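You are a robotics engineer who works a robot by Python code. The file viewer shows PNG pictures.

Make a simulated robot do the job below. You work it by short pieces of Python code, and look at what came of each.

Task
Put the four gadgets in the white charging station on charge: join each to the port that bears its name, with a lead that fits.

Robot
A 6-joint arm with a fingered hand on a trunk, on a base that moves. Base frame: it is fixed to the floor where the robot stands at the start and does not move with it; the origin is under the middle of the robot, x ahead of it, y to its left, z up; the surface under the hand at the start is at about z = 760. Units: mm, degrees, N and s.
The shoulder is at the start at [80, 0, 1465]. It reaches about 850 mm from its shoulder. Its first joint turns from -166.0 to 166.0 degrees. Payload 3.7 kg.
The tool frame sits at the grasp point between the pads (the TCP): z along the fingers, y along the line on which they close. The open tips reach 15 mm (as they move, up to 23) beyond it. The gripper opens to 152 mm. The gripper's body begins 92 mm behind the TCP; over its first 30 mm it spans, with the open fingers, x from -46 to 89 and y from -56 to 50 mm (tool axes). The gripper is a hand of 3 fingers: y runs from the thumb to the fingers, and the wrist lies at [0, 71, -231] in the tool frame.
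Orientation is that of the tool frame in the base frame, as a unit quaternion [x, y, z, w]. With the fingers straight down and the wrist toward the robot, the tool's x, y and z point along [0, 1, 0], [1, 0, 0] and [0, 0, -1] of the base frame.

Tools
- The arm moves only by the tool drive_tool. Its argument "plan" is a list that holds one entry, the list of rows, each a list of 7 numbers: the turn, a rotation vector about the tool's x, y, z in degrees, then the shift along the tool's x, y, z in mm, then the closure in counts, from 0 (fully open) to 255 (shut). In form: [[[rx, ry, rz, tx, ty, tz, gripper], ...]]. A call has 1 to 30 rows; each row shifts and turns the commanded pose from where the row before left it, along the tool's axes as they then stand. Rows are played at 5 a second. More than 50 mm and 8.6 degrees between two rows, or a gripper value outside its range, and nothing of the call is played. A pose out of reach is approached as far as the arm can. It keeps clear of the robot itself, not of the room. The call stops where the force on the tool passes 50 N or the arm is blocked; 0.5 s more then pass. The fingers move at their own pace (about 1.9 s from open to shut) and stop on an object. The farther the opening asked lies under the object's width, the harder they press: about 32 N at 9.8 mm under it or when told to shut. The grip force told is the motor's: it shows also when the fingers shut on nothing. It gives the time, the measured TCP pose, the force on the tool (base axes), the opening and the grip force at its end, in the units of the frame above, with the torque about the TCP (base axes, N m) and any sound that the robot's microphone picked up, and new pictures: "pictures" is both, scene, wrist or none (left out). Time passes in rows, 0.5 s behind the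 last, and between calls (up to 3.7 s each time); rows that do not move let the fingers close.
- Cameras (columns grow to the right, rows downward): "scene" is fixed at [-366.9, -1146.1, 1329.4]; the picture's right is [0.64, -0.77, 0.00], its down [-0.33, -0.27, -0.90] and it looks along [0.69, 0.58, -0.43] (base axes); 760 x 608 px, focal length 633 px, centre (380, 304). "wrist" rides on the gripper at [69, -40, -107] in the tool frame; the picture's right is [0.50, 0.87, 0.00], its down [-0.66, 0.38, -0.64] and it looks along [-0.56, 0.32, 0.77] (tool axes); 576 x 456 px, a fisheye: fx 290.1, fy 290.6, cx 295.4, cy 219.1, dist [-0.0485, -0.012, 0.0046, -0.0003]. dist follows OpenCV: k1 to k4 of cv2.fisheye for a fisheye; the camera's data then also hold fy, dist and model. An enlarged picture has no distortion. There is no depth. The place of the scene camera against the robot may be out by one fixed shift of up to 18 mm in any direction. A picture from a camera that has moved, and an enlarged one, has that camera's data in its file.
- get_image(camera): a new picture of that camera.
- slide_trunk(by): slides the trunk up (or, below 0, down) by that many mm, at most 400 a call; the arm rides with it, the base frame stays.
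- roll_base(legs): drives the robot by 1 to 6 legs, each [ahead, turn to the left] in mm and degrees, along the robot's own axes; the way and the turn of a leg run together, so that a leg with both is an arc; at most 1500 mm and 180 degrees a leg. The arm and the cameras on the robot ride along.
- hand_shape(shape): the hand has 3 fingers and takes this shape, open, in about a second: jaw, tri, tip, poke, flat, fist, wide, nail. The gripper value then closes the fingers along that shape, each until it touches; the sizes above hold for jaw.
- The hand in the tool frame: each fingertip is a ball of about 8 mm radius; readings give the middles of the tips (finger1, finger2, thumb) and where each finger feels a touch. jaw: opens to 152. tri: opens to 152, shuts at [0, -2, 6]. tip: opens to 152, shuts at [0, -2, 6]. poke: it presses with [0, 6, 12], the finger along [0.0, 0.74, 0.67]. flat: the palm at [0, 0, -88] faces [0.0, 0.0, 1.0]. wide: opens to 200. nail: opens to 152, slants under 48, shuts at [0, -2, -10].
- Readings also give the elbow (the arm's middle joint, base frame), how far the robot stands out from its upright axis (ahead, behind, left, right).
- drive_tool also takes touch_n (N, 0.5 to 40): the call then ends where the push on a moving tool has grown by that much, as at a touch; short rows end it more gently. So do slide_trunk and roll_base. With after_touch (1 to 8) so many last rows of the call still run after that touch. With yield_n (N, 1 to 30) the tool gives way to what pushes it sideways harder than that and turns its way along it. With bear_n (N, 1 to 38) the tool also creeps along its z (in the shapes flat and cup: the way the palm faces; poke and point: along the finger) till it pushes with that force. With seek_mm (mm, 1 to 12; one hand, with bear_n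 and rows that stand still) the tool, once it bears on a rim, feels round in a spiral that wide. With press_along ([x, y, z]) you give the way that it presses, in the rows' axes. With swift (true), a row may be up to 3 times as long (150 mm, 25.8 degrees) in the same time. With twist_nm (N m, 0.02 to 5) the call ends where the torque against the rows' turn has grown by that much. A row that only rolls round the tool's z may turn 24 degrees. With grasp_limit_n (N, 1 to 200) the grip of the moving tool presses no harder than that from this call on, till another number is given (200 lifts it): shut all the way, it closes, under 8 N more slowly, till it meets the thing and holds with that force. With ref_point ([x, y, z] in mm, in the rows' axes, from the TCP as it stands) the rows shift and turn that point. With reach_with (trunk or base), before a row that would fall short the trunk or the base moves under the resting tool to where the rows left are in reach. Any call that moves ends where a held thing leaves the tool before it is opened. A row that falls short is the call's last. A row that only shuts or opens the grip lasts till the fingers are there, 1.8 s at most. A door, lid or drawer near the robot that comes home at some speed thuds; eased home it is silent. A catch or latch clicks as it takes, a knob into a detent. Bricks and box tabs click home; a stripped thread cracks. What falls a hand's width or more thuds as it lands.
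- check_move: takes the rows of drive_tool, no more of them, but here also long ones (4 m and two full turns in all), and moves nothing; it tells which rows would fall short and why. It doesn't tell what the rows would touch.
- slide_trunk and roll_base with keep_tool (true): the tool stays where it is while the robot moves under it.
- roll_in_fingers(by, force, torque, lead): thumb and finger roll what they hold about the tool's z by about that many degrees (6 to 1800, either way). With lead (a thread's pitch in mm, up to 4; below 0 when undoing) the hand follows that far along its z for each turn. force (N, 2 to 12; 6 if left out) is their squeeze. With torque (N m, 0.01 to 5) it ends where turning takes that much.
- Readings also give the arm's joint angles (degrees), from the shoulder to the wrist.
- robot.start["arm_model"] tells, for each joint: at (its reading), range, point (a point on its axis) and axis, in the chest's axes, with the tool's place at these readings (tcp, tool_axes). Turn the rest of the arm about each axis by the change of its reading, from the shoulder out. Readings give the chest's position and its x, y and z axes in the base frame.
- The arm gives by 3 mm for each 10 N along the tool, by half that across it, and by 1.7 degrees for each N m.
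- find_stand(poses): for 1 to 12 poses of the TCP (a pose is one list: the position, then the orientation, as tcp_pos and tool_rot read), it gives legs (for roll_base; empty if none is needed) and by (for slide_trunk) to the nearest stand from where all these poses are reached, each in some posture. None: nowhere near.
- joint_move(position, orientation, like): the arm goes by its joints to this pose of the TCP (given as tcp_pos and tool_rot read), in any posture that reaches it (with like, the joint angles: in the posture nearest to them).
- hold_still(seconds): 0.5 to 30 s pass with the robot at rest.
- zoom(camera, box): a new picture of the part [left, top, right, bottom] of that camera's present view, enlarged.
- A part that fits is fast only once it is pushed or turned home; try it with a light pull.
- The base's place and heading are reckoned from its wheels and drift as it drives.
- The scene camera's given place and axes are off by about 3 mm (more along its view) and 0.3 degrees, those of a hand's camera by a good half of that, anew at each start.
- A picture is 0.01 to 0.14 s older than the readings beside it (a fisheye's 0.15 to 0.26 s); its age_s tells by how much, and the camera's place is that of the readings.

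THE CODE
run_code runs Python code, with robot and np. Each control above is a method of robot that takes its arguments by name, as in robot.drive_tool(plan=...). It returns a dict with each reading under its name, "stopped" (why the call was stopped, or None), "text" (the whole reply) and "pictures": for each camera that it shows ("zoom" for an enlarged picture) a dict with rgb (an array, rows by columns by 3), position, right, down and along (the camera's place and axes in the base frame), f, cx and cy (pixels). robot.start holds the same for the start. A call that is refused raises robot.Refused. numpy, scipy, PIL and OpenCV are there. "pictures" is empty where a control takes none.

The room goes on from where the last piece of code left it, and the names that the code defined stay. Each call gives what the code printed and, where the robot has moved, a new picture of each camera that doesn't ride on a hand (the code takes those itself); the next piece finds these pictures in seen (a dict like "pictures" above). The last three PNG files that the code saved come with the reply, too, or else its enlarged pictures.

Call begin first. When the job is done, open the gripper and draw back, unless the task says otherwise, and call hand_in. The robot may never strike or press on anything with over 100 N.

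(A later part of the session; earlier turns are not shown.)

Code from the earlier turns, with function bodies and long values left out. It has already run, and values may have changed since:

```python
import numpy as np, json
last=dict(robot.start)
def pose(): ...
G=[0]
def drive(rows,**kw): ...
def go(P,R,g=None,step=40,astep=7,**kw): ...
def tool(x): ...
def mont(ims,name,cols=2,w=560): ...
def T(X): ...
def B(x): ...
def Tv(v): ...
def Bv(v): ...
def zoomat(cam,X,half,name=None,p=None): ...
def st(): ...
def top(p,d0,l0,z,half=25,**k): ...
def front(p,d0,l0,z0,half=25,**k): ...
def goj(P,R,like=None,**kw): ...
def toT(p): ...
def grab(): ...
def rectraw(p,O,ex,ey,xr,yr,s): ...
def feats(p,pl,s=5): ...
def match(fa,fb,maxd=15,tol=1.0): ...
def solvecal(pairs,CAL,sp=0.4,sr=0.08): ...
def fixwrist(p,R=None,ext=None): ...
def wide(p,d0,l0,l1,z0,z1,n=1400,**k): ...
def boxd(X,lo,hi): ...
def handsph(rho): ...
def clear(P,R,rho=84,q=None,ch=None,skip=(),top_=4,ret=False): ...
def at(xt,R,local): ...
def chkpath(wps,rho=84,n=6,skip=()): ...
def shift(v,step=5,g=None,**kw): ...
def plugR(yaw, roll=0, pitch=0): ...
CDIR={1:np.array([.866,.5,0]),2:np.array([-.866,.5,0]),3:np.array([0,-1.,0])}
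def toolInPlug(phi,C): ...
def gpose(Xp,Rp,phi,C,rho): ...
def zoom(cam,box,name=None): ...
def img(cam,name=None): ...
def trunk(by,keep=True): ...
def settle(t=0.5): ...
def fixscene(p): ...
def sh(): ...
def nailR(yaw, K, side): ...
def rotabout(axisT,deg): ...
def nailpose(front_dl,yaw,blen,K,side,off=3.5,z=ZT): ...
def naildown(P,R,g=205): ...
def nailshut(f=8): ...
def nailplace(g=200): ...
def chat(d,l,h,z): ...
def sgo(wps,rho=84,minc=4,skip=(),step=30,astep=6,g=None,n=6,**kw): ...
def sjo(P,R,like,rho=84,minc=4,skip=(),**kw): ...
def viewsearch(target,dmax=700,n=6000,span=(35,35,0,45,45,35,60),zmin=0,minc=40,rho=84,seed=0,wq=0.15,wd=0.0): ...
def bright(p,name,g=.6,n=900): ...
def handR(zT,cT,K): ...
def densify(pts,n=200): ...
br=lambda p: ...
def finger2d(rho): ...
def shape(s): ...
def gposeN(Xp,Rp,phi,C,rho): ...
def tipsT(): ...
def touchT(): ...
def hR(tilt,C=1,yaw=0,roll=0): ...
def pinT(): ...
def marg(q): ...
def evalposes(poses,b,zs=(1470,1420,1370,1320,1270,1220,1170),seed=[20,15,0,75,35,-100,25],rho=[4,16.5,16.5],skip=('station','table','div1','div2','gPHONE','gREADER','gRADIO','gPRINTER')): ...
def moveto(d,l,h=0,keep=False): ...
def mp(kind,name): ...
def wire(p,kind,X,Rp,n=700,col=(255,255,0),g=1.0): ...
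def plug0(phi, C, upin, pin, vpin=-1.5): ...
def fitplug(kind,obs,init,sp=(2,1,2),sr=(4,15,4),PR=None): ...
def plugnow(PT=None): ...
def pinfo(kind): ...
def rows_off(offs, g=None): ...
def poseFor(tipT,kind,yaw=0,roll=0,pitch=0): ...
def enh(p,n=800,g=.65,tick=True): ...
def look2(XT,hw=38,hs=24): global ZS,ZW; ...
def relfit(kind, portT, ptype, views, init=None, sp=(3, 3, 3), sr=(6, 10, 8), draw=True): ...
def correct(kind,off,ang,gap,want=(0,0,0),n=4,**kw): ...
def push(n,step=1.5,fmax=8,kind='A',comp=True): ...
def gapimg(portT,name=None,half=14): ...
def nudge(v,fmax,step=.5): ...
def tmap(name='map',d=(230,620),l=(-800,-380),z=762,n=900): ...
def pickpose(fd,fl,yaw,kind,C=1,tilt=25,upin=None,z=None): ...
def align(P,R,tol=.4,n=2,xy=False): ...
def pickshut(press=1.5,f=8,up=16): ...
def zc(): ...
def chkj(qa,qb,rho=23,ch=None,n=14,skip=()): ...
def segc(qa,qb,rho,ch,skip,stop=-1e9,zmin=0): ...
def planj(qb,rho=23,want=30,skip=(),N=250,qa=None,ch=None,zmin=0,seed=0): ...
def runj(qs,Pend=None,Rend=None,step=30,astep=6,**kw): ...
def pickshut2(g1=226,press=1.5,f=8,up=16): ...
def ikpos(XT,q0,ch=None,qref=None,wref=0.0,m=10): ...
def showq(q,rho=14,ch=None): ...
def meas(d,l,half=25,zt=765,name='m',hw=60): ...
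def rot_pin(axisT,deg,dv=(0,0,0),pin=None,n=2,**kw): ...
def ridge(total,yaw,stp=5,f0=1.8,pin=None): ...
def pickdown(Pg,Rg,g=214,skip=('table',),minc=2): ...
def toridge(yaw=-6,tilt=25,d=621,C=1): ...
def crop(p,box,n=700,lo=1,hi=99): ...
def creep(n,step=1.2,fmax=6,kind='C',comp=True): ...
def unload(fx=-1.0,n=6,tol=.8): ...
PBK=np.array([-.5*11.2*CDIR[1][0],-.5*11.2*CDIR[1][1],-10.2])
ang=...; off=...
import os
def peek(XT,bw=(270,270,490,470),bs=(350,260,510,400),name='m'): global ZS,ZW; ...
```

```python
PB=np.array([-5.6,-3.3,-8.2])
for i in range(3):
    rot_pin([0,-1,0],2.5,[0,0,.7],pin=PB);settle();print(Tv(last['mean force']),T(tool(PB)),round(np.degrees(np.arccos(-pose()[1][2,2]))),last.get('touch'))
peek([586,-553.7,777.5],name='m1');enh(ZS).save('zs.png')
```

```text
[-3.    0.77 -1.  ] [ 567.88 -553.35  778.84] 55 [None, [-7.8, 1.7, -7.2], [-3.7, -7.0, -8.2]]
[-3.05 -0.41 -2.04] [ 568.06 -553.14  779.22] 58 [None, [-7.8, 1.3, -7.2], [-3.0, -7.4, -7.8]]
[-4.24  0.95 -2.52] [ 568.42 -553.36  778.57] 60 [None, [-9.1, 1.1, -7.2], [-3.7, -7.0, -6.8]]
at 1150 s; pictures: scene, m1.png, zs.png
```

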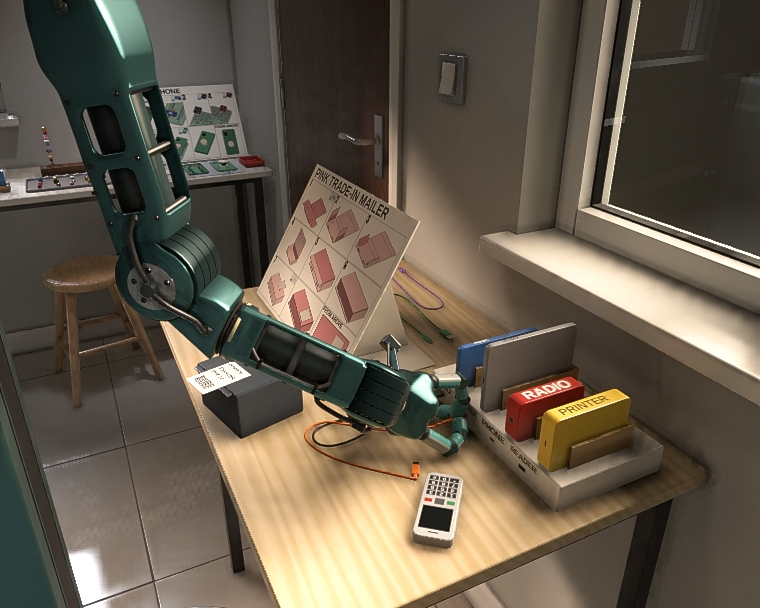

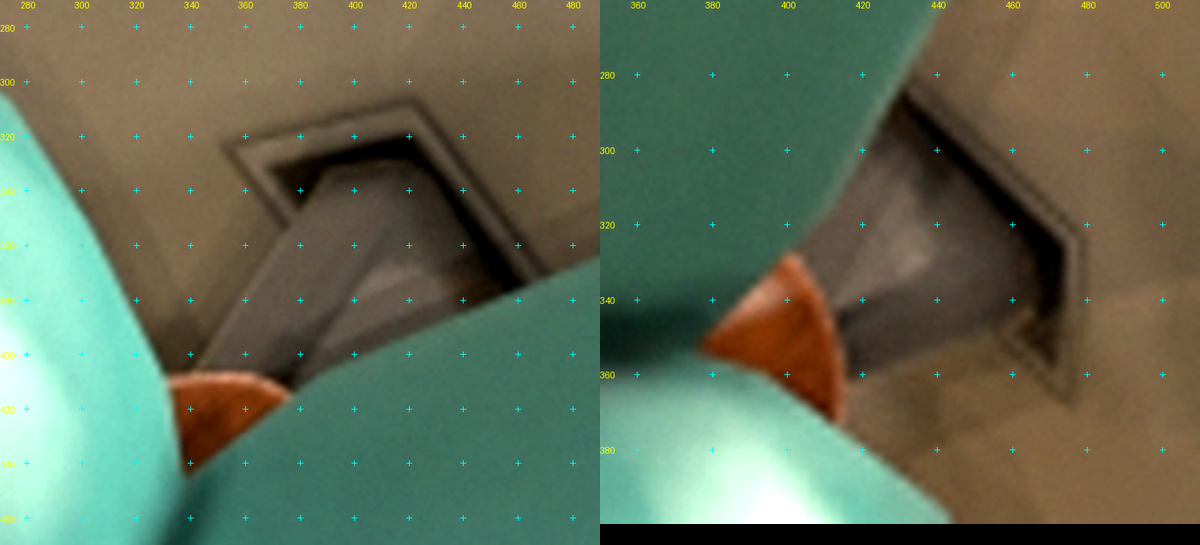

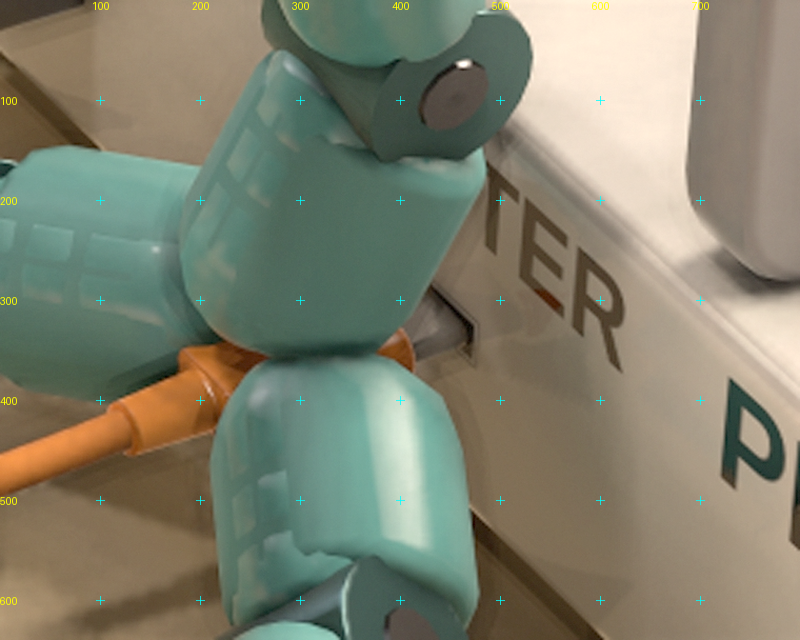

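```python
h=creep(6,step=1.0,fmax=8)
peek([586,-553.7,777.5],name='m1');enh(ZS).save('zs.png')
```

```text
[ 591.5  -553.32  778.8 ] F [-4.26  0.24 -1.38] w 7.2 gf 9.6 [None, [-8.7, 0.6, -7.3], [-2.5, -7.0, -7.1]] None
[ 591.95 -553.31  779.09] F [-5.74  0.26 -2.73] w 7.1 gf 10.1 [None, [-8.7, 0.9, -6.8], [-2.7, -6.9, -7.0]] None
[ 592.69 -552.78  778.18] F [-7.35  0.08 -1.01] w 7.7 gf 9.8 [None, [-9.0, 1.0, -6.3], [-2.7, -7.1, -7.4]] None
[ 592.92 -552.57  778.08] F [-7.09 -0.54 -0.4 ] w 7.8 gf 9.8 [None, [-9.0, 0.7, -7.1], [-2.4, -6.3, -8.0]] None
[ 593.04 -552.84  778.68] F [-8.53 -0.11  0.73] w 7.9 gf 9.7 [None, [-8.9, 1.4, -6.4], [-2.7, -7.8, -7.5]] None
at 1158 s; pictures: scene, m1.png, zs.png
```

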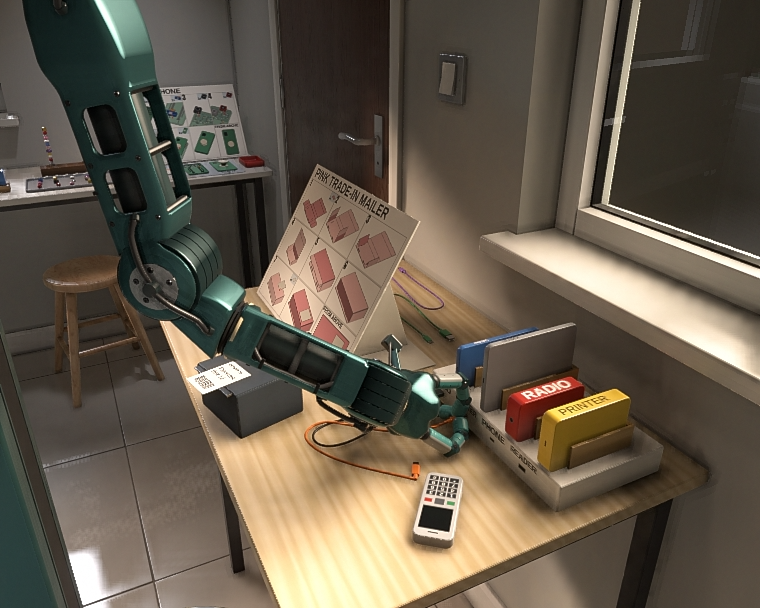

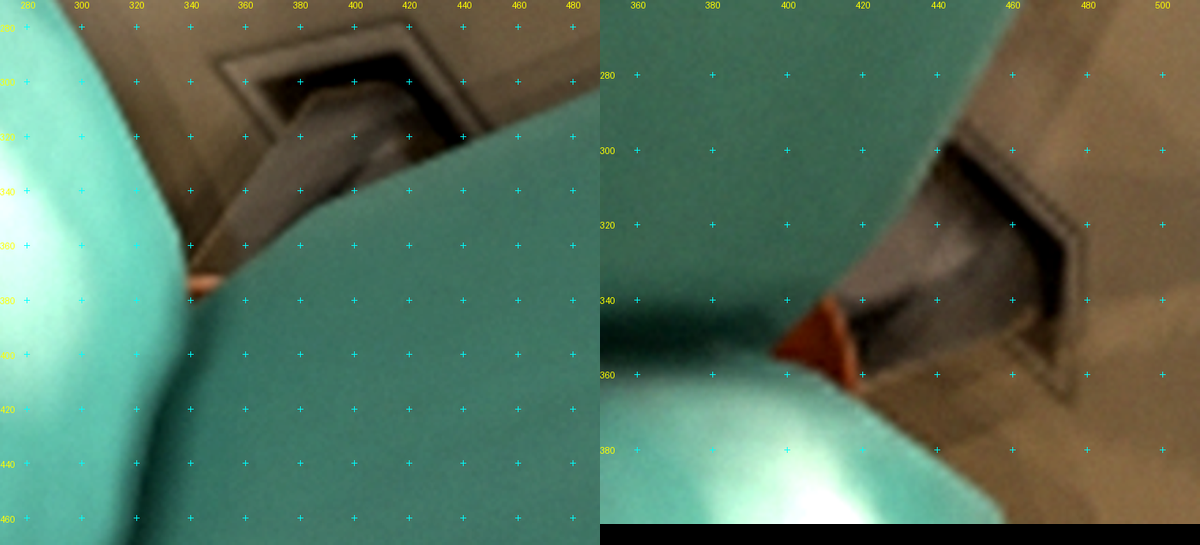

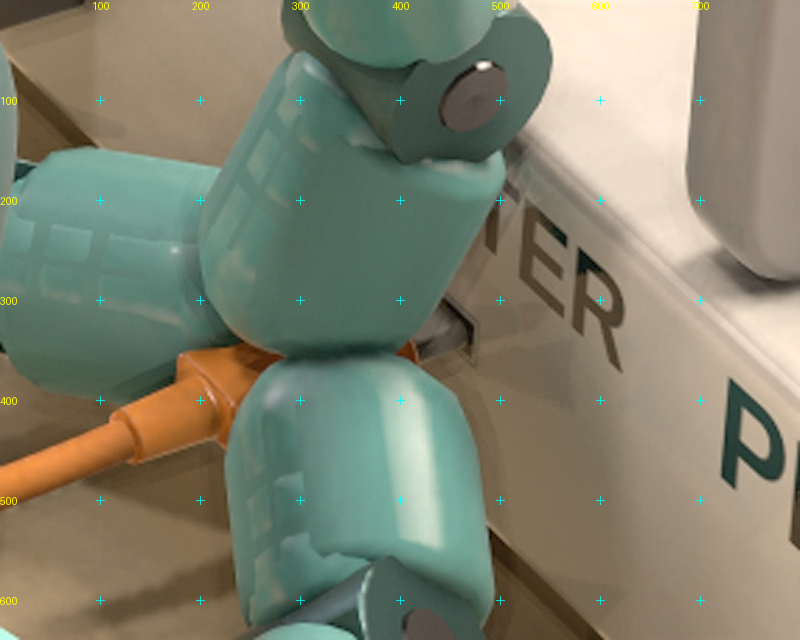

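```python
unload(-1.0,n=7,tol=1.0)
G[0]=232;drive([[0,0,0,0,0,0,232]]*3);settle();sh();a=zoomat('scene',B([578,-553.7,777.5]),16)
x=T(tool(PBK));print(x,tipsT())
shift([-10,0,-1.2],step=1.5);settle();sh();print(tipsT());b=zoomat('scene',B([578,-553.7,777.5]),16)
mont([enh(a),enh(b),enh(zoomat('wrist',B([572,-553.7,777.5]),50))],'m',w=600,cols=3)
```

```text
[ 580.4  -552.93  779.6 ] F [-7.07  0.15  0.58] w 7.9 gf 9.8 [None, array([ 570.8 , -558.55,  776.48]), array([ 570.7 , -547.91,  778.61])] None [] []
[ 581.59 -552.4   779.6 ] F [-5.22 -0.25 -2.07] w 7.3 gf 10.3 [None, array([ 571.53, -557.96,  776.68]), array([ 572.44, -547.94,  777.85])] None [] []
[ 581.49 -552.67  779.2 ] F [-3.91 -0.07  1.03] w 7.3 gf 9.6 [None, array([ 572.17, -557.26,  776.5 ]), array([ 572.56, -547.36,  777.76])] None [] []
[ 579.11 -551.75  780.7 ] F [-0.3  -0.44  0.48] w 7.6 gf 5.2 [None, array([ 568.66, -556.17,  777.61]), array([ 569.6 , -546.3 ,  777.19])] None [] []
T [ 579.32 -551.23  781.1 ] F [0.64 0.99 3.71] w 13.8 gf 0.0 tips [[9.4, 5.4, -11.7], [-13.0, 7.9, -9.8], [-0.3, -15.4, -9.8]] touch [None, [-40.0, 15.8, -11.0], None]
[ 567.68 -551.38  781.32] [[ 574.58 -552.74  796.26]
 [ 567.33 -564.5   778.35]
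 [ 566.7  -538.05  780.36]]
T [ 570.97 -554.61  782.2 ] F [ 1.78 -0.09  4.81] w 14.0 gf 0.1 tips [[9.4, 5.4, -11.7], [-14.5, 8.3, -11.0], [-0.3, -15.4, -9.8]] touch [None, [-40.1, 15.7, -11.2], None]
[[ 566.2  -556.06  797.35]
 [ 557.48 -569.03  779.03]
 [ 558.31 -541.49  781.35]]
at 1169 s; pictures: scene, m.png
```

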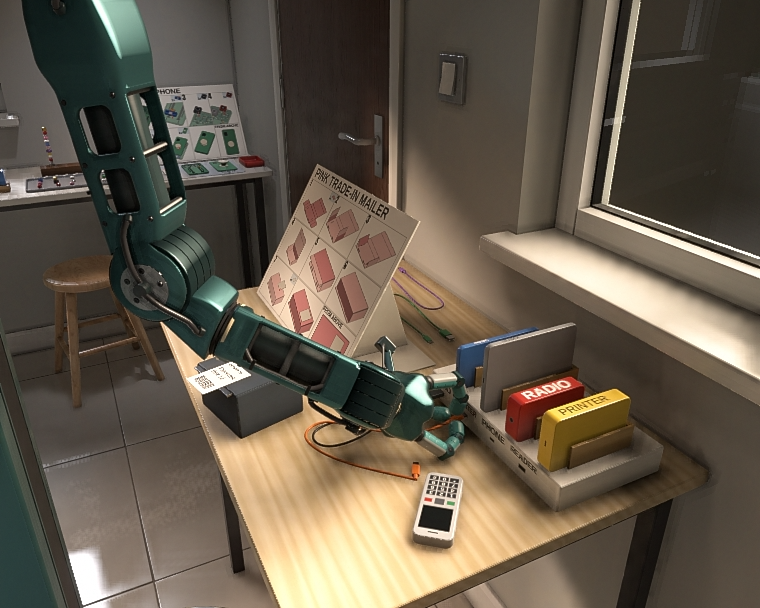

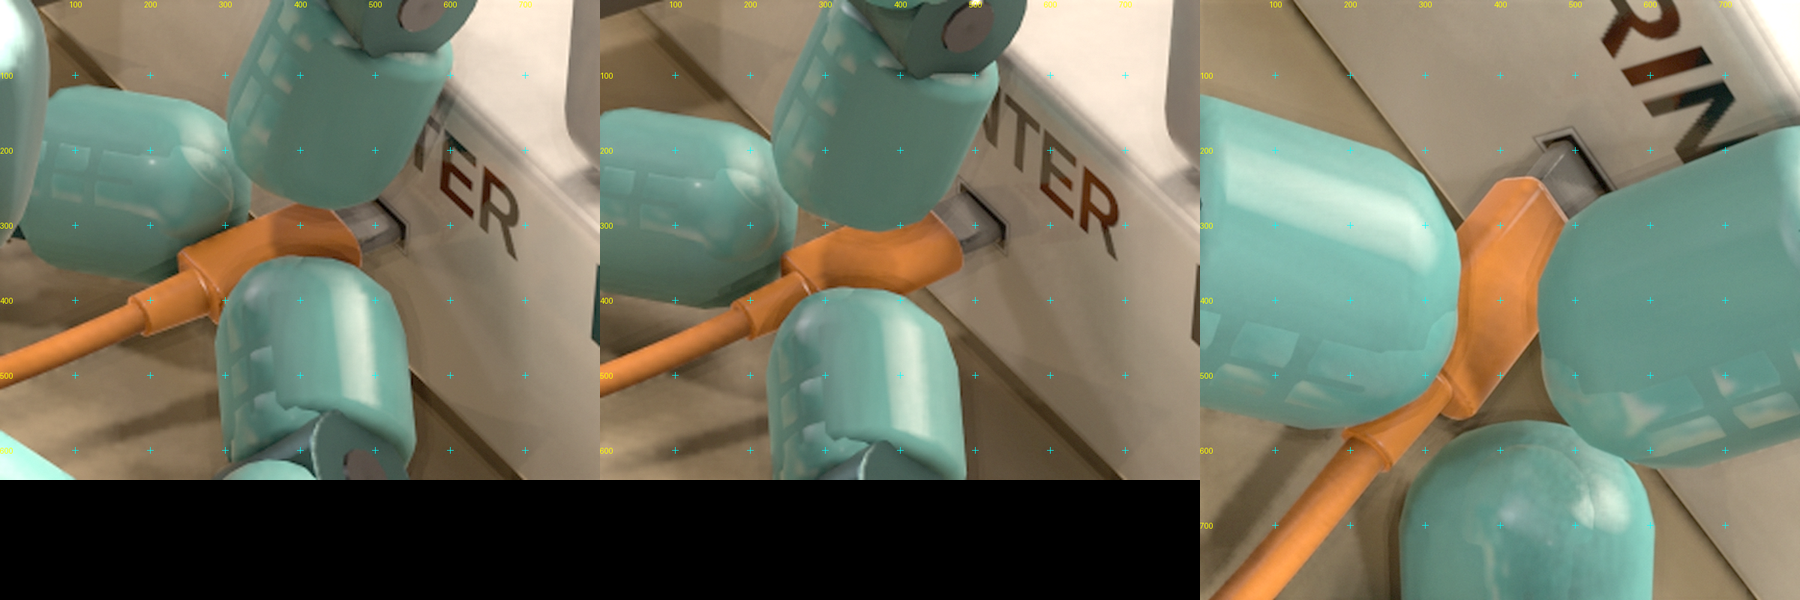

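```python
shift([0,0,2.2],step=.7);settle();sh()
PBO=np.array([-.5*15.2*CDIR[1][0],-.5*15.2*CDIR[1][1],-10.2])
R_=hR(51);P_=at([555,-553.7,778],R_,PBO)
go(P_,R_,step=1.5,astep=2);align(P_,R_,n=1);sh()
shift([0,0,-4],step=.5,touch_n=1.2);settle();sh();print(tipsT())
look2([570,-553.7,777.5],50,16)
```

```text
T [ 569.66 -553.88  783.  ] F [0.9  0.   2.48] w 14.0 gf 0.0 tips [[9.4, 5.4, -11.7], [-15.5, 7.3, -9.1], [-0.3, -15.4, -9.8]] touch [None, [-41.1, 16.2, -11.1], None]
T [ 568.73 -552.77  777.9 ] F [ 0.44  0.1  -0.05] w 14.0 gf 0.0 tips [[13.2, 7.3, -10.0], [-12.6, 7.7, -9.9], [-0.3, -15.4, -9.8]] touch None
T [ 568.48 -553.2   775.  ] F [-0.03 -0.28  0.07] w 14.0 gf 0.1 tips [[13.2, 7.3, -10.0], [-12.6, 7.7, -9.9], [-0.3, -15.4, -9.8]] touch [None, [-38.9, 14.9, -9.0], None]
[[ 570.24 -553.02  793.01]
 [ 556.34 -566.17  775.69]
 [ 555.86 -540.01  775.08]]
at 1176 s; pictures: scene, zw.png, zs.png
```

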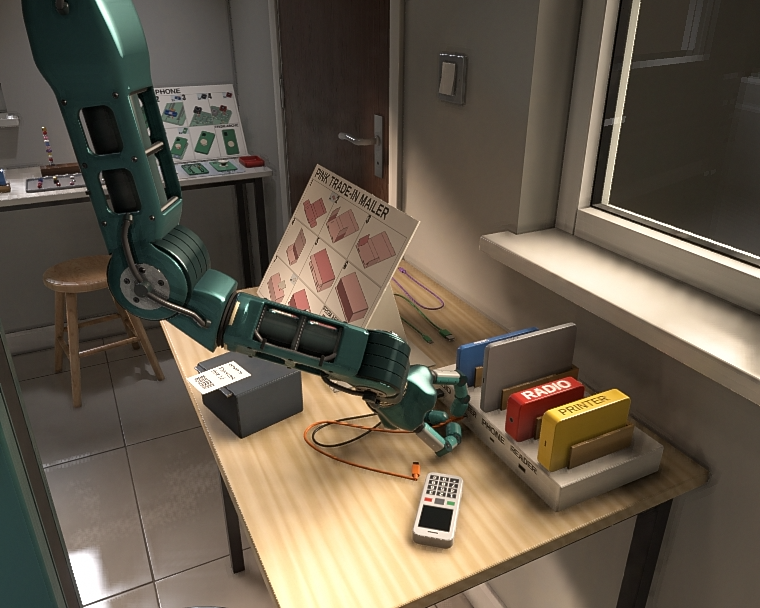

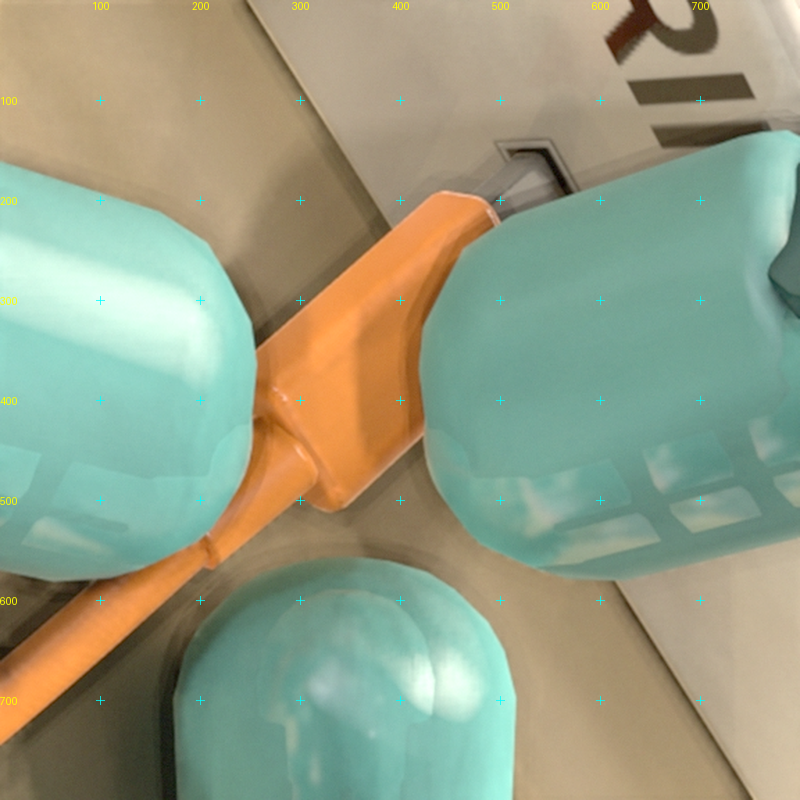

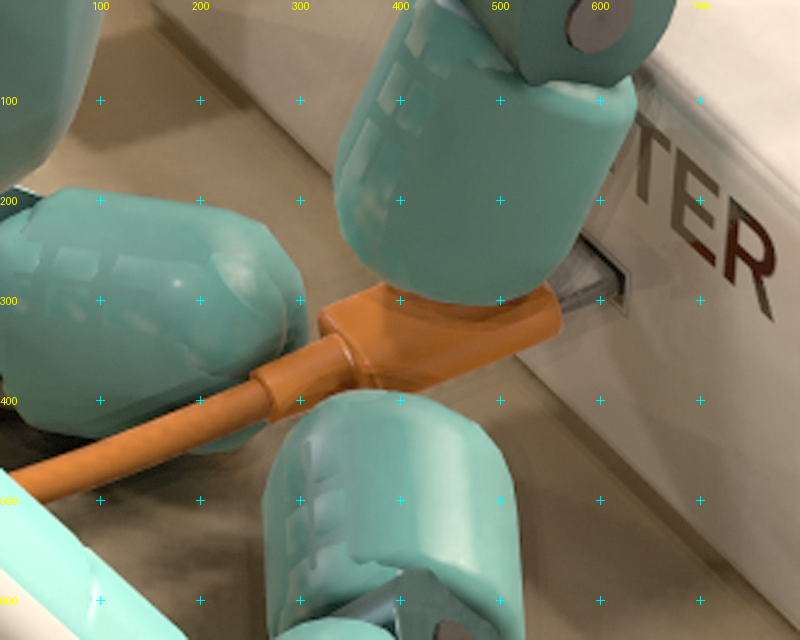

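```python
G[0]=247;drive([[0,0,0,0,0,0,240]]+rows_off([[0,0,-.6],[0,0,-1.2],[0,0,-1.2],[0,0,-1.2]],247),grasp_limit_n=3);settle();sh();print(tipsT(),touchT())
a=zoomat('scene',B([574,-553.7,777.5]),16)
for i in range(4):
    F=nudge([1.2,0,0],4)
    if F[0]<-2.5: break
b=zoomat('scene',B([574,-553.7,777.5]),16);print(tipsT())
mont([enh(a),enh(b),enh(zoomat('wrist',B([572,-553.7,777.5]),50))],'m',w=600,cols=3)
```

```text
T [ 566.63 -552.72  773.7 ] F [-1.16  0.15  0.09] w 7.3 gf 3.1 tips [[8.5, 4.4, -11.5], [-9.9, 6.0, -11.0], [-0.5, -11.9, -10.9]] touch [None, [-5.2, 1.6, -2.9], [-0.9, -5.5, -5.1]]
[[ 563.73 -552.36  788.38]
 [ 554.57 -562.87  776.26]
 [ 554.14 -542.67  775.68]] [None, array([ 562.04, -556.7 ,  772.63]), array([ 560.44, -548.4 ,  774.2 ])]
STOP: stopped in row 3: the force on the tool changed by as much as was asked; the commanded pose now lies on the row's line, as far along as the tool got []
[ 566.49 -552.67  773.6 ] F [-1.26 -0.27  0.04] w 7.3 gf 2.7 [None, array([ 561.83, -556.65,  772.6 ]), array([ 560.67, -548.24,  773.28])] stopped in row 3: the force on the tool changed by as much as was asked; the commanded pose now lies on the row's line, as far along as the tool got [] []
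[ 566.6 -552.4  773.5] F [-2.9  -0.58  0.  ] w 7.3 gf 2.4 [array([ 564.75, -549.33,  778.83]), array([ 562.3 , -556.8 ,  772.82]), array([ 559.78, -547.99,  773.71])] None [] []
[[ 563.75 -552.01  788.18]
 [ 554.54 -562.55  776.11]
 [ 554.13 -542.34  775.5 ]]
at 1182 s; pictures: scene, m.png
```

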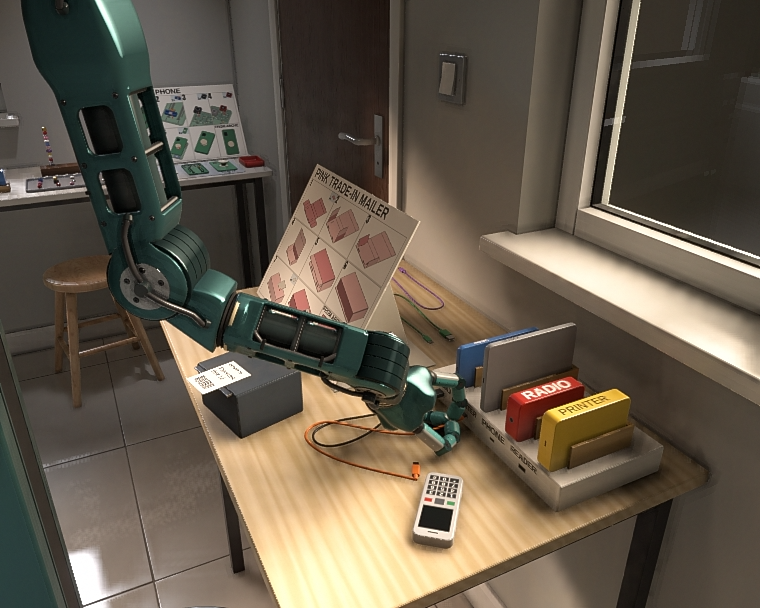

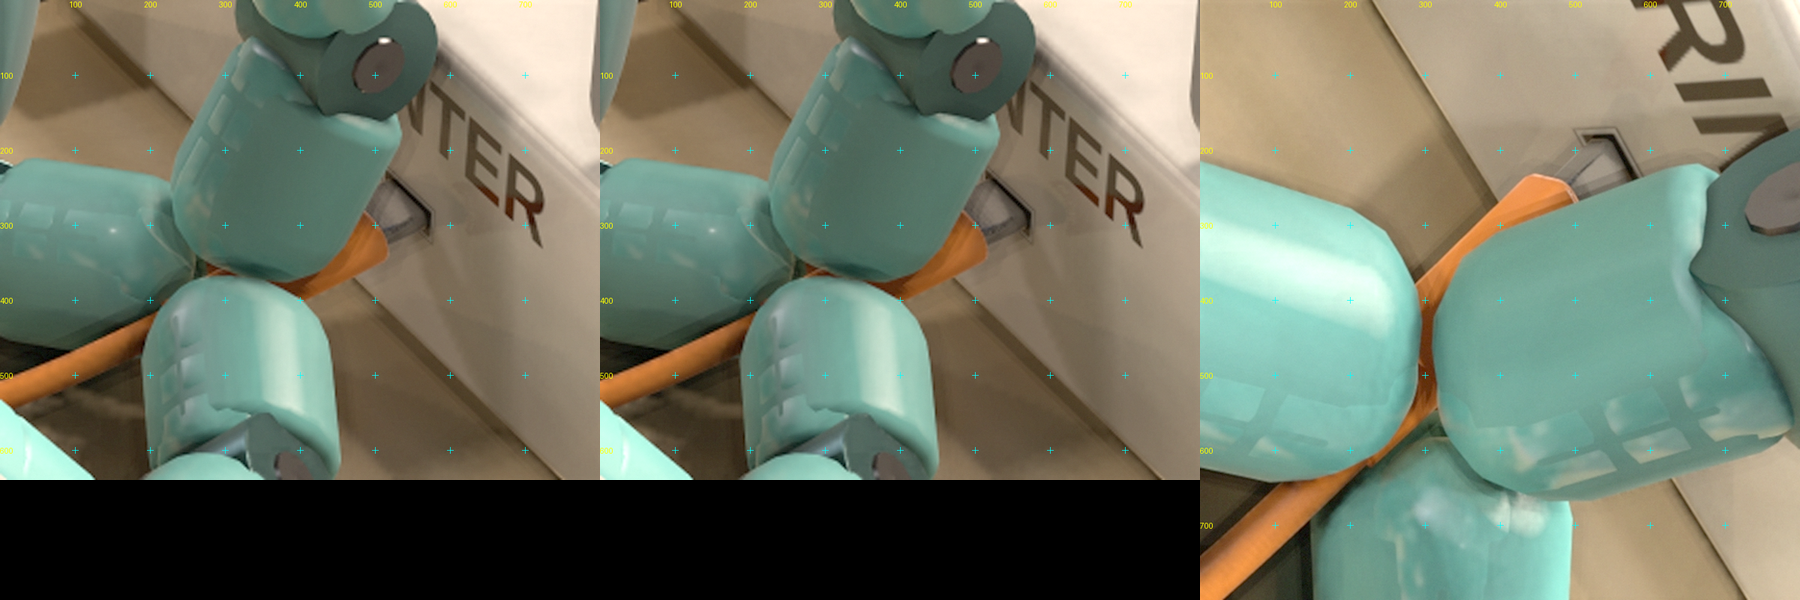

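```python
for i in range(6):
    F=Tv(last['mean force']);F=nudge([np.clip((F[0]+3)*.35,-.6,.6),-.25 if i<4 else 0,1.0],10)
    tz=np.mean([t[2] for t in touchT()[1:] if t is not None])
    if F[2]<-2 or tz>777.6: break
b=zoomat('scene',B([574,-553.7,777.5]),16);print(tipsT())
mont([enh(b),enh(zoomat('wrist',B([572,-553.7,777.5]),50))],'m',w=700)
```

```text
[ 566.78 -552.32  773.5 ] F [-3.51 -0.42  0.58] w 7.3 gf 2.8 [array([ 565.87, -548.91,  778.56]), array([ 562.54, -556.27,  773.04]), array([ 560.77, -547.26,  773.75])] None [] []
[ 567.29 -551.99  773.5 ] F [-2.28 -0.54 -0.15] w 7.3 gf 2.6 [None, array([ 563.07, -556.35,  772.57]), array([ 560.27, -548.22,  773.47])] None [] []
[ 567.76 -553.31  773.3 ] F [-2.88 -0.14  0.21] w 7.3 gf 2.9 [array([ 566.37, -549.84,  778.41]), array([ 562.02, -557.54,  773.67]), array([ 560.89, -548.88,  775.19])] None [] []
[ 567.85 -553.26  776.3 ] F [-2.63 -0.16 -1.17] w 7.3 gf 2.7 [None, array([ 563.19, -557.89,  775.92]), array([ 562.01, -548.51,  777.53])] None [] []
[ 568.59 -552.94  776.6 ] F [-2.63  0.14 -0.63] w 7.2 gf 3.3 [None, array([ 562.79, -556.48,  777.53]), array([ 563.88, -548.13,  777.  ])] None [] []
[ 568.56 -554.59  778.5 ] F [-2.55  0.09 -0.71] w 7.2 gf 3.2 [None, array([ 562.5 , -559.79,  778.79]), array([ 562.81, -548.93,  779.85])] None [] []
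[[ 565.65 -554.2   793.17]
 [ 557.66 -564.68  779.79]
 [ 557.05 -545.02  781.18]]
at 1190 s; pictures: scene, m.png
```

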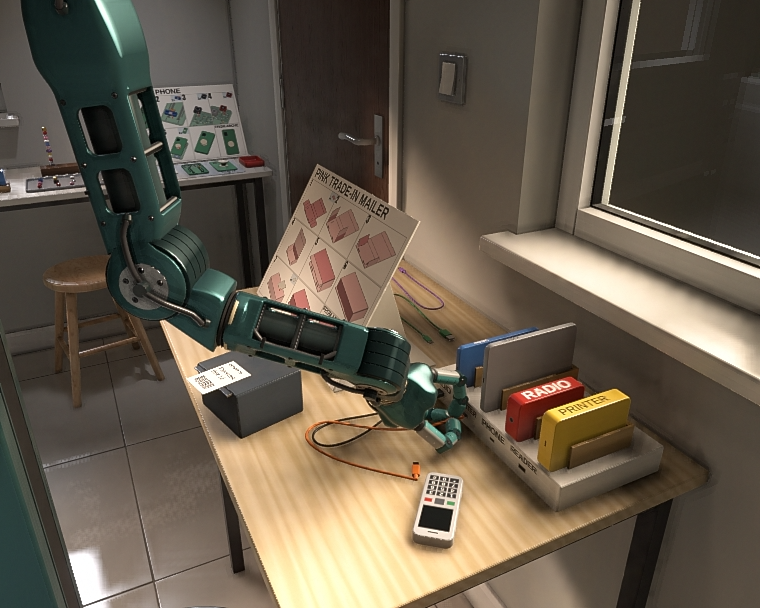

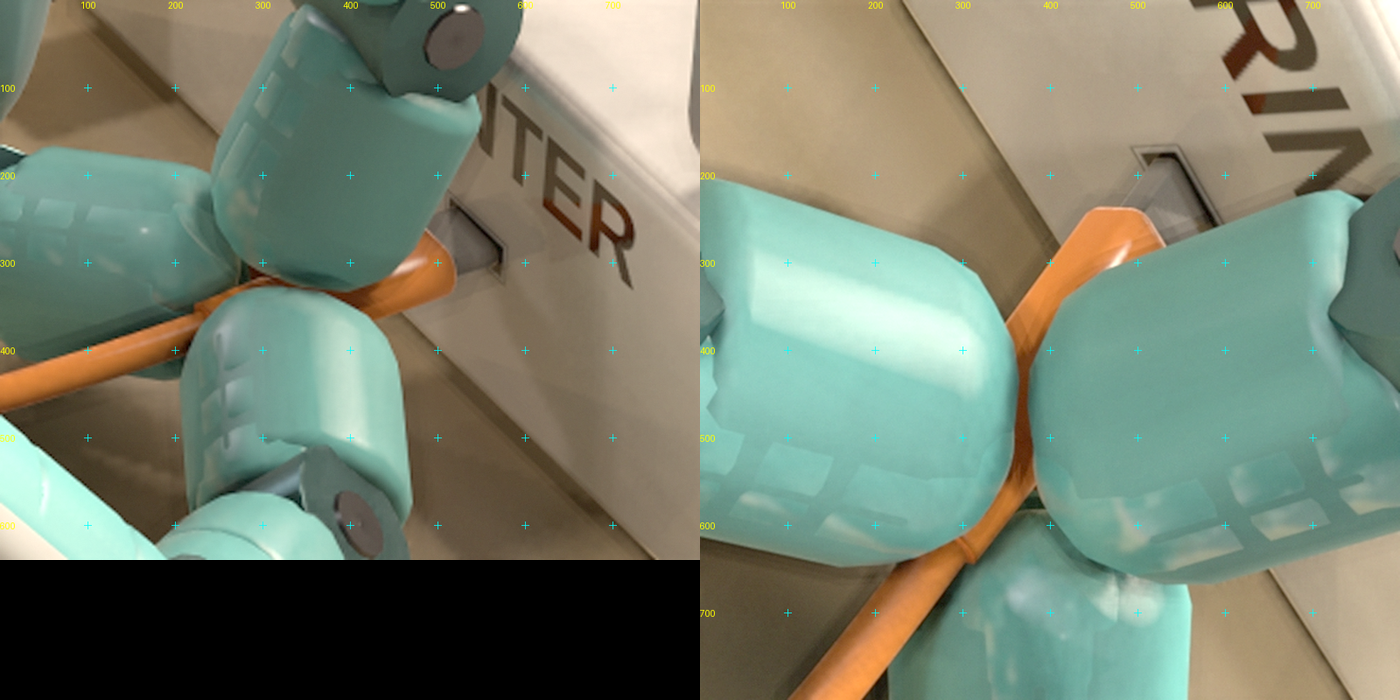

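```python
def shove(fmax=20,n=16,step=1.2,comp=True):
    for i in range(n):
        F=Tv(last['mean force']);lat=np.clip(F[1:]*.2,-.4,.4)*(np.abs(F[1:])>1.2)*comp
        r=shift([step,*lat],step=.6);h=r.get('heard');r=settle();h=h or r.get('heard');F=Tv(last['mean force'])
        print(T(last['tcp_pos']),'F',F,'w',last['grip_width'],'gf',last['grip_force'],[None if t is None else t.round(1) for t in touchT()],h)
        if h: return h
        if F[0]<-fmax: break
drive([[0,0,0,0,0,0,247]]*2,grasp_limit_n=20);settle();sh()
h=shove(12)
b=zoomat('scene',B([574,-553.7,777.5]),16)
mont([enh(b),enh(zoomat('wrist',B([572,-553.7,777.5]),50))],'m',w=700)
```

```text
T [ 568.19 -554.76  778.6 ] F [-3.19  0.75 -0.07] w 5.9 gf 5.1 tips [[5.5, 4.3, -13.1], [-10.1, 5.8, -9.3], [0.0, -11.2, -10.2]] touch [[2.4, -2.7, -6.2], [-5.0, 2.7, -3.9], [0.3, -6.1, -3.9]]
[ 566.65 -553.26  778.6 ] F [-5.02  0.38  0.05] w 5.6 gf 2.8 [array([ 564.8, -550.4,  782. ]), array([ 562.5, -556.7,  778.7]), array([ 562.1, -547.6,  779.5])] None
[ 566.97 -553.99  777.5 ] F [-6.86 -0.56 -0.45] w 5.7 gf 2.8 [array([ 565.1, -550.9,  781.5]), array([ 561.8, -558.9,  777.4]), array([ 562.1, -548. ,  778.4])] None
[ 567.09 -554.26  777.2 ] F [-7.56  0.13  0.15] w 5.7 gf 3.5 [array([ 566. , -551.1,  781.2]), array([ 562.3, -559.3,  777.3]), array([ 562.2, -548.8,  778.3])] None
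[ 567.51 -553.97  777.5 ] F [-9.26  0.14  0.14] w 5.8 gf 3.6 [array([ 566.3, -551.7,  781.3]), array([ 562.6, -558.5,  777.8]), array([ 562.6, -548.5,  777.6])] None
[ 568.67 -554.11  777.9 ] F [-10.38   0.28   0.13] w 5.9 gf 3.8 [array([ 564.8, -552. ,  781.9]), array([ 564.2, -558.8,  778.4]), array([ 564. , -548.4,  779.3])] None
[ 569.33 -553.38  777.  ] F [-11.19   0.24  -0.16] w 5.9 gf 3.4 [array([ 566.2, -551.3,  781.3]), array([ 564.3, -558.5,  777.4]), array([ 564.7, -547.4,  778.7])] None
[ 570.02 -552.96  776.4 ] F [-12.81   0.37  -0.26] w 5.9 gf 4.3 [array([ 566.7, -551.3,  781.6]), array([ 565.4, -558.3,  775.8]), array([ 564.8, -547.6,  778.3])] None
at 1201 s; pictures: scene, m.png
```

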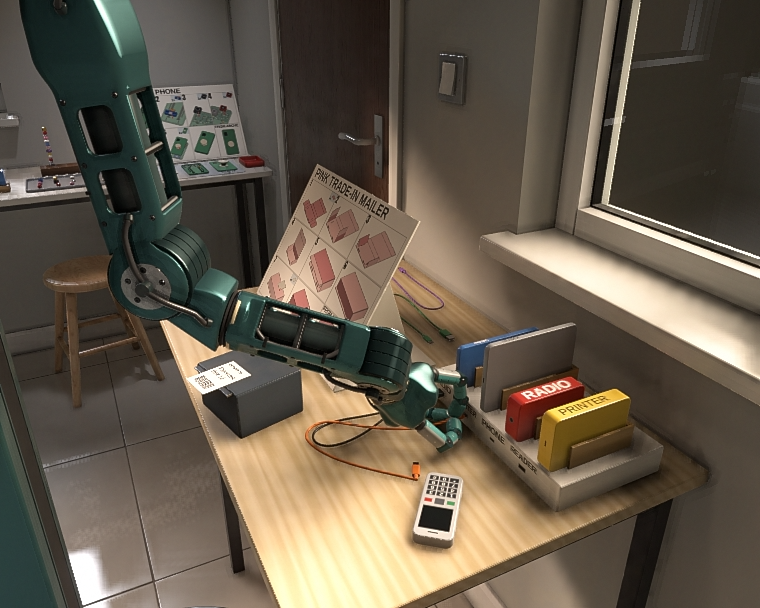

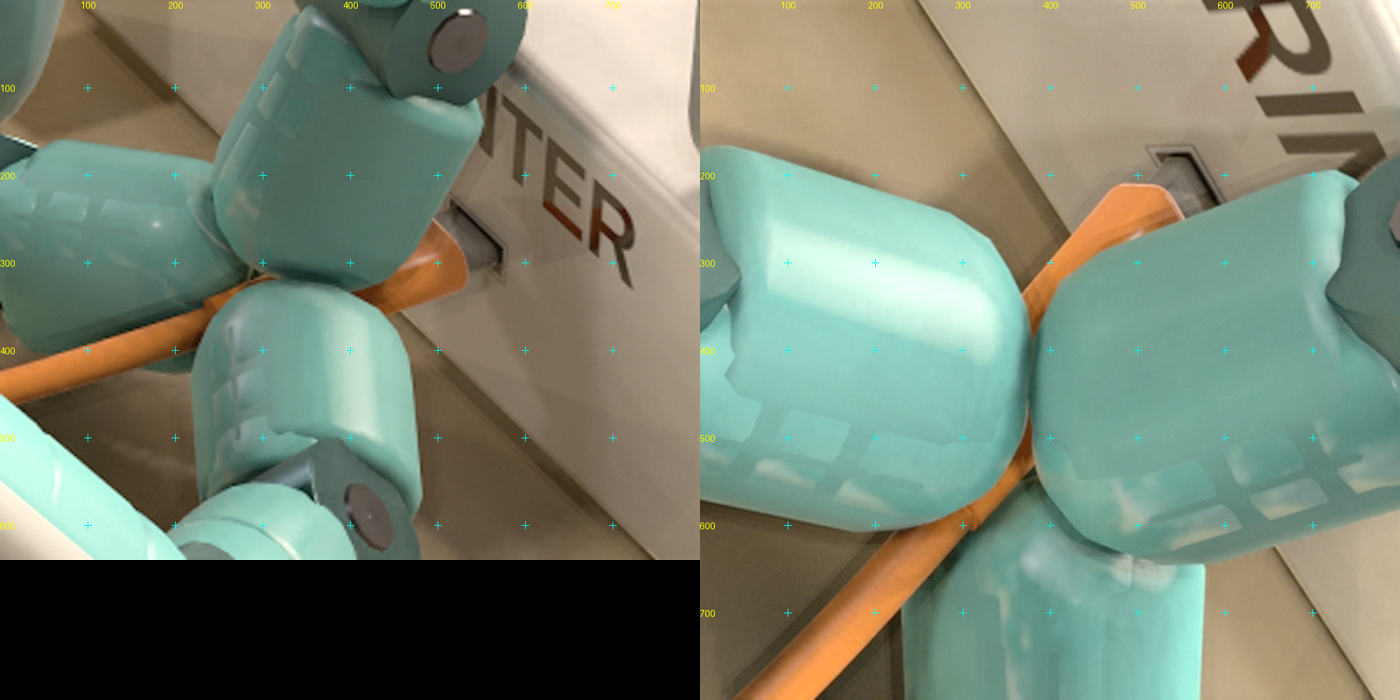

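```python
h=shove(24)
b=zoomat('scene',B([574,-553.7,777.5]),16)
mont([enh(b),enh(zoomat('wrist',B([572,-553.7,777.5]),50))],'m',w=700)
```

```text
[ 570.36 -551.27  776.6 ] F [-13.6    0.35  -0.07] w 6.0 gf 4.4 [array([ 567.3, -550.7,  781.2]), array([ 565.4, -557. ,  777.3]), array([ 564.6, -545.8,  778.6])] None
[ 570.09 -552.38  775.9 ] F [-15.38   0.28  -0.44] w 6.0 gf 4.8 [array([ 566.6, -552.4,  779.7]), array([ 564.5, -557.6,  776.8]), array([ 564.6, -546.9,  777.6])] None
[ 571.9 -553.   775.7] F [-15.44   1.05  -0.26] w 6.6 gf 4.8 [array([ 569.2, -552.3,  779. ]), array([ 565.8, -558.1,  775.8]), array([ 567. , -547.9,  777. ])] None
heard snap
[ 574.07 -551.48  777.5 ] F [-13.16   0.94   0.09] w 6.6 gf 4.9 [array([ 571. , -551.1,  782. ]), array([ 568.3, -556.4,  778.4]), array([ 568.8, -545.8,  779.1])] snap
at 1206 s; pictures: scene, m.png
```

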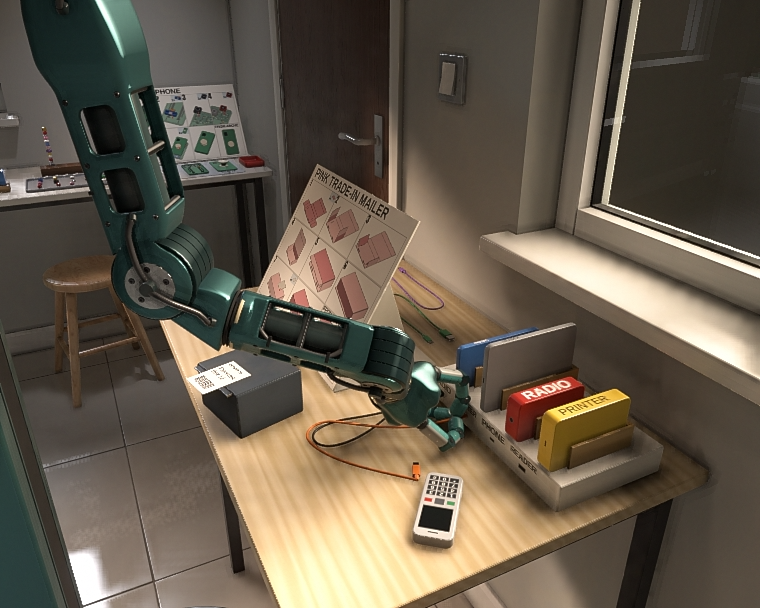

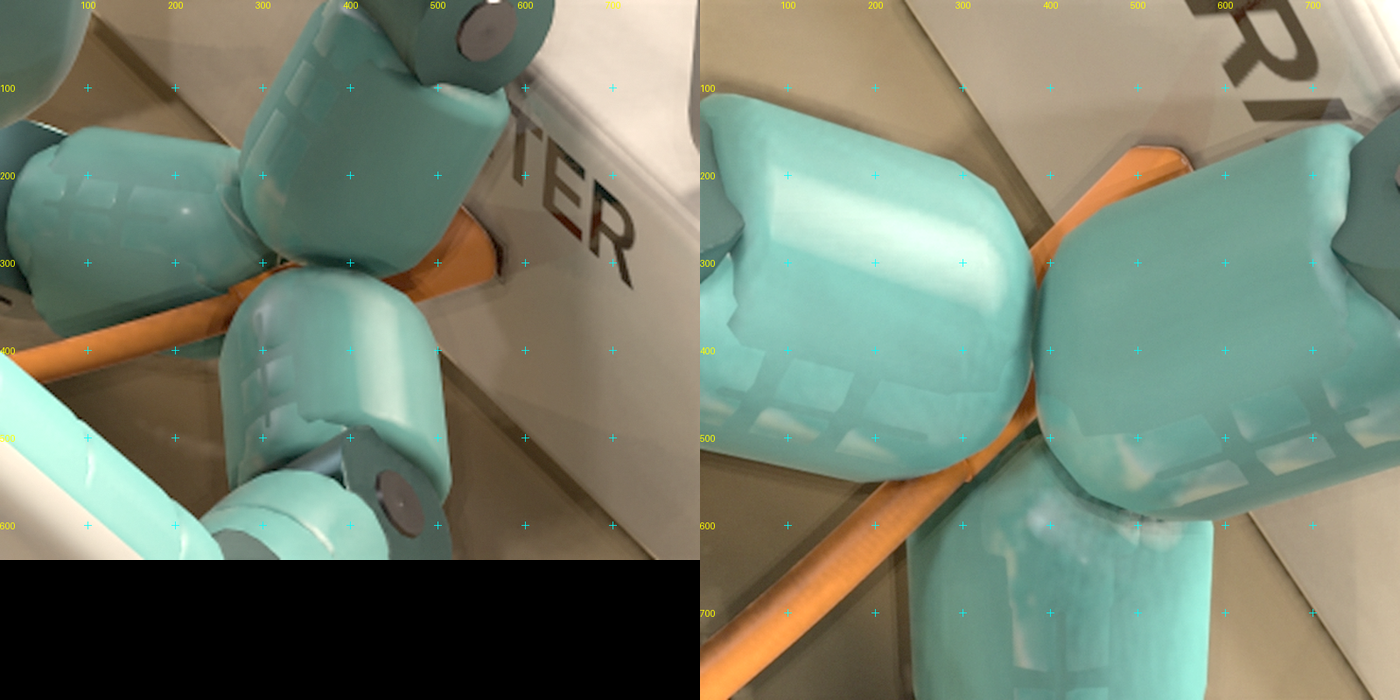

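```python
shove(15.5,n=3)
shift([-9,0,0],step=1.5);settle();sh()
unload(0,n=4,tol=1.2)
G[0]=234;drive([[0,0,0,0,0,0,234]]*2,grasp_limit_n=5);shift([-14,0,2],step=3);G[0]=212;drive([[0,0,0,0,0,0,212]]*2)
shift([-12,0,45],step=8,touch_n=4);settle();sh()
enh(zoomat('scene',B([574,-540,777.5]),40)).save('z.png');tmap()
```

```text
[ 574.2  -551.53  777.5 ] F [-14.35   0.98   0.14] w 6.6 gf 5.1 [array([ 570.9, -552.2,  782. ]), array([ 567.8, -555.2,  778.2]), array([ 569.1, -545.6,  779.5])] None
[ 575.46 -551.41  776.5 ] F [-16.65  -0.25   0.57] w 6.8 gf 5.0 [array([ 572.7, -550.8,  781.3]), array([ 569.8, -555.9,  777. ]), array([ 569.6, -546. ,  778.3])] None
T [ 574.26 -553.15  777.9 ] F [-3.63  1.08  0.18] w 4.6 gf 1.5 tips [[6.4, 3.7, -12.5], [-10.4, 5.6, -9.7], [-0.3, -11.9, -10.4]] touch [[1.7, -0.7, -4.4], [-5.1, 1.4, -3.8], [1.1, -5.8, -3.8]]
[ 572.28 -552.39  776.5 ] F [ 0.85 -1.24  0.89] w 4.9 gf 0.6 [array([ 571.63, -551.33,  781.74]), array([ 568.01, -556.96,  777.25]), array([ 567.23, -546.87,  776.96])] None [] []
[ 572.48 -554.05  777.4 ] F [-0.26  0.66 -0.57] w 4.2 gf 0.2 [None, array([ 567.56, -557.43,  777.21]), array([ 569.16, -548.12,  777.63])] None [] []
T [ 548.49 -554.77  824.2 ] F [0.02 0.04 0.48] w 24.3 gf 0.1 tips [[17.3, 9.8, -9.3], [-17.7, 10.6, -10.4], [0.5, -20.8, -9.6]] touch None
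at 1221 s; pictures: scene, z.png, map.png
```

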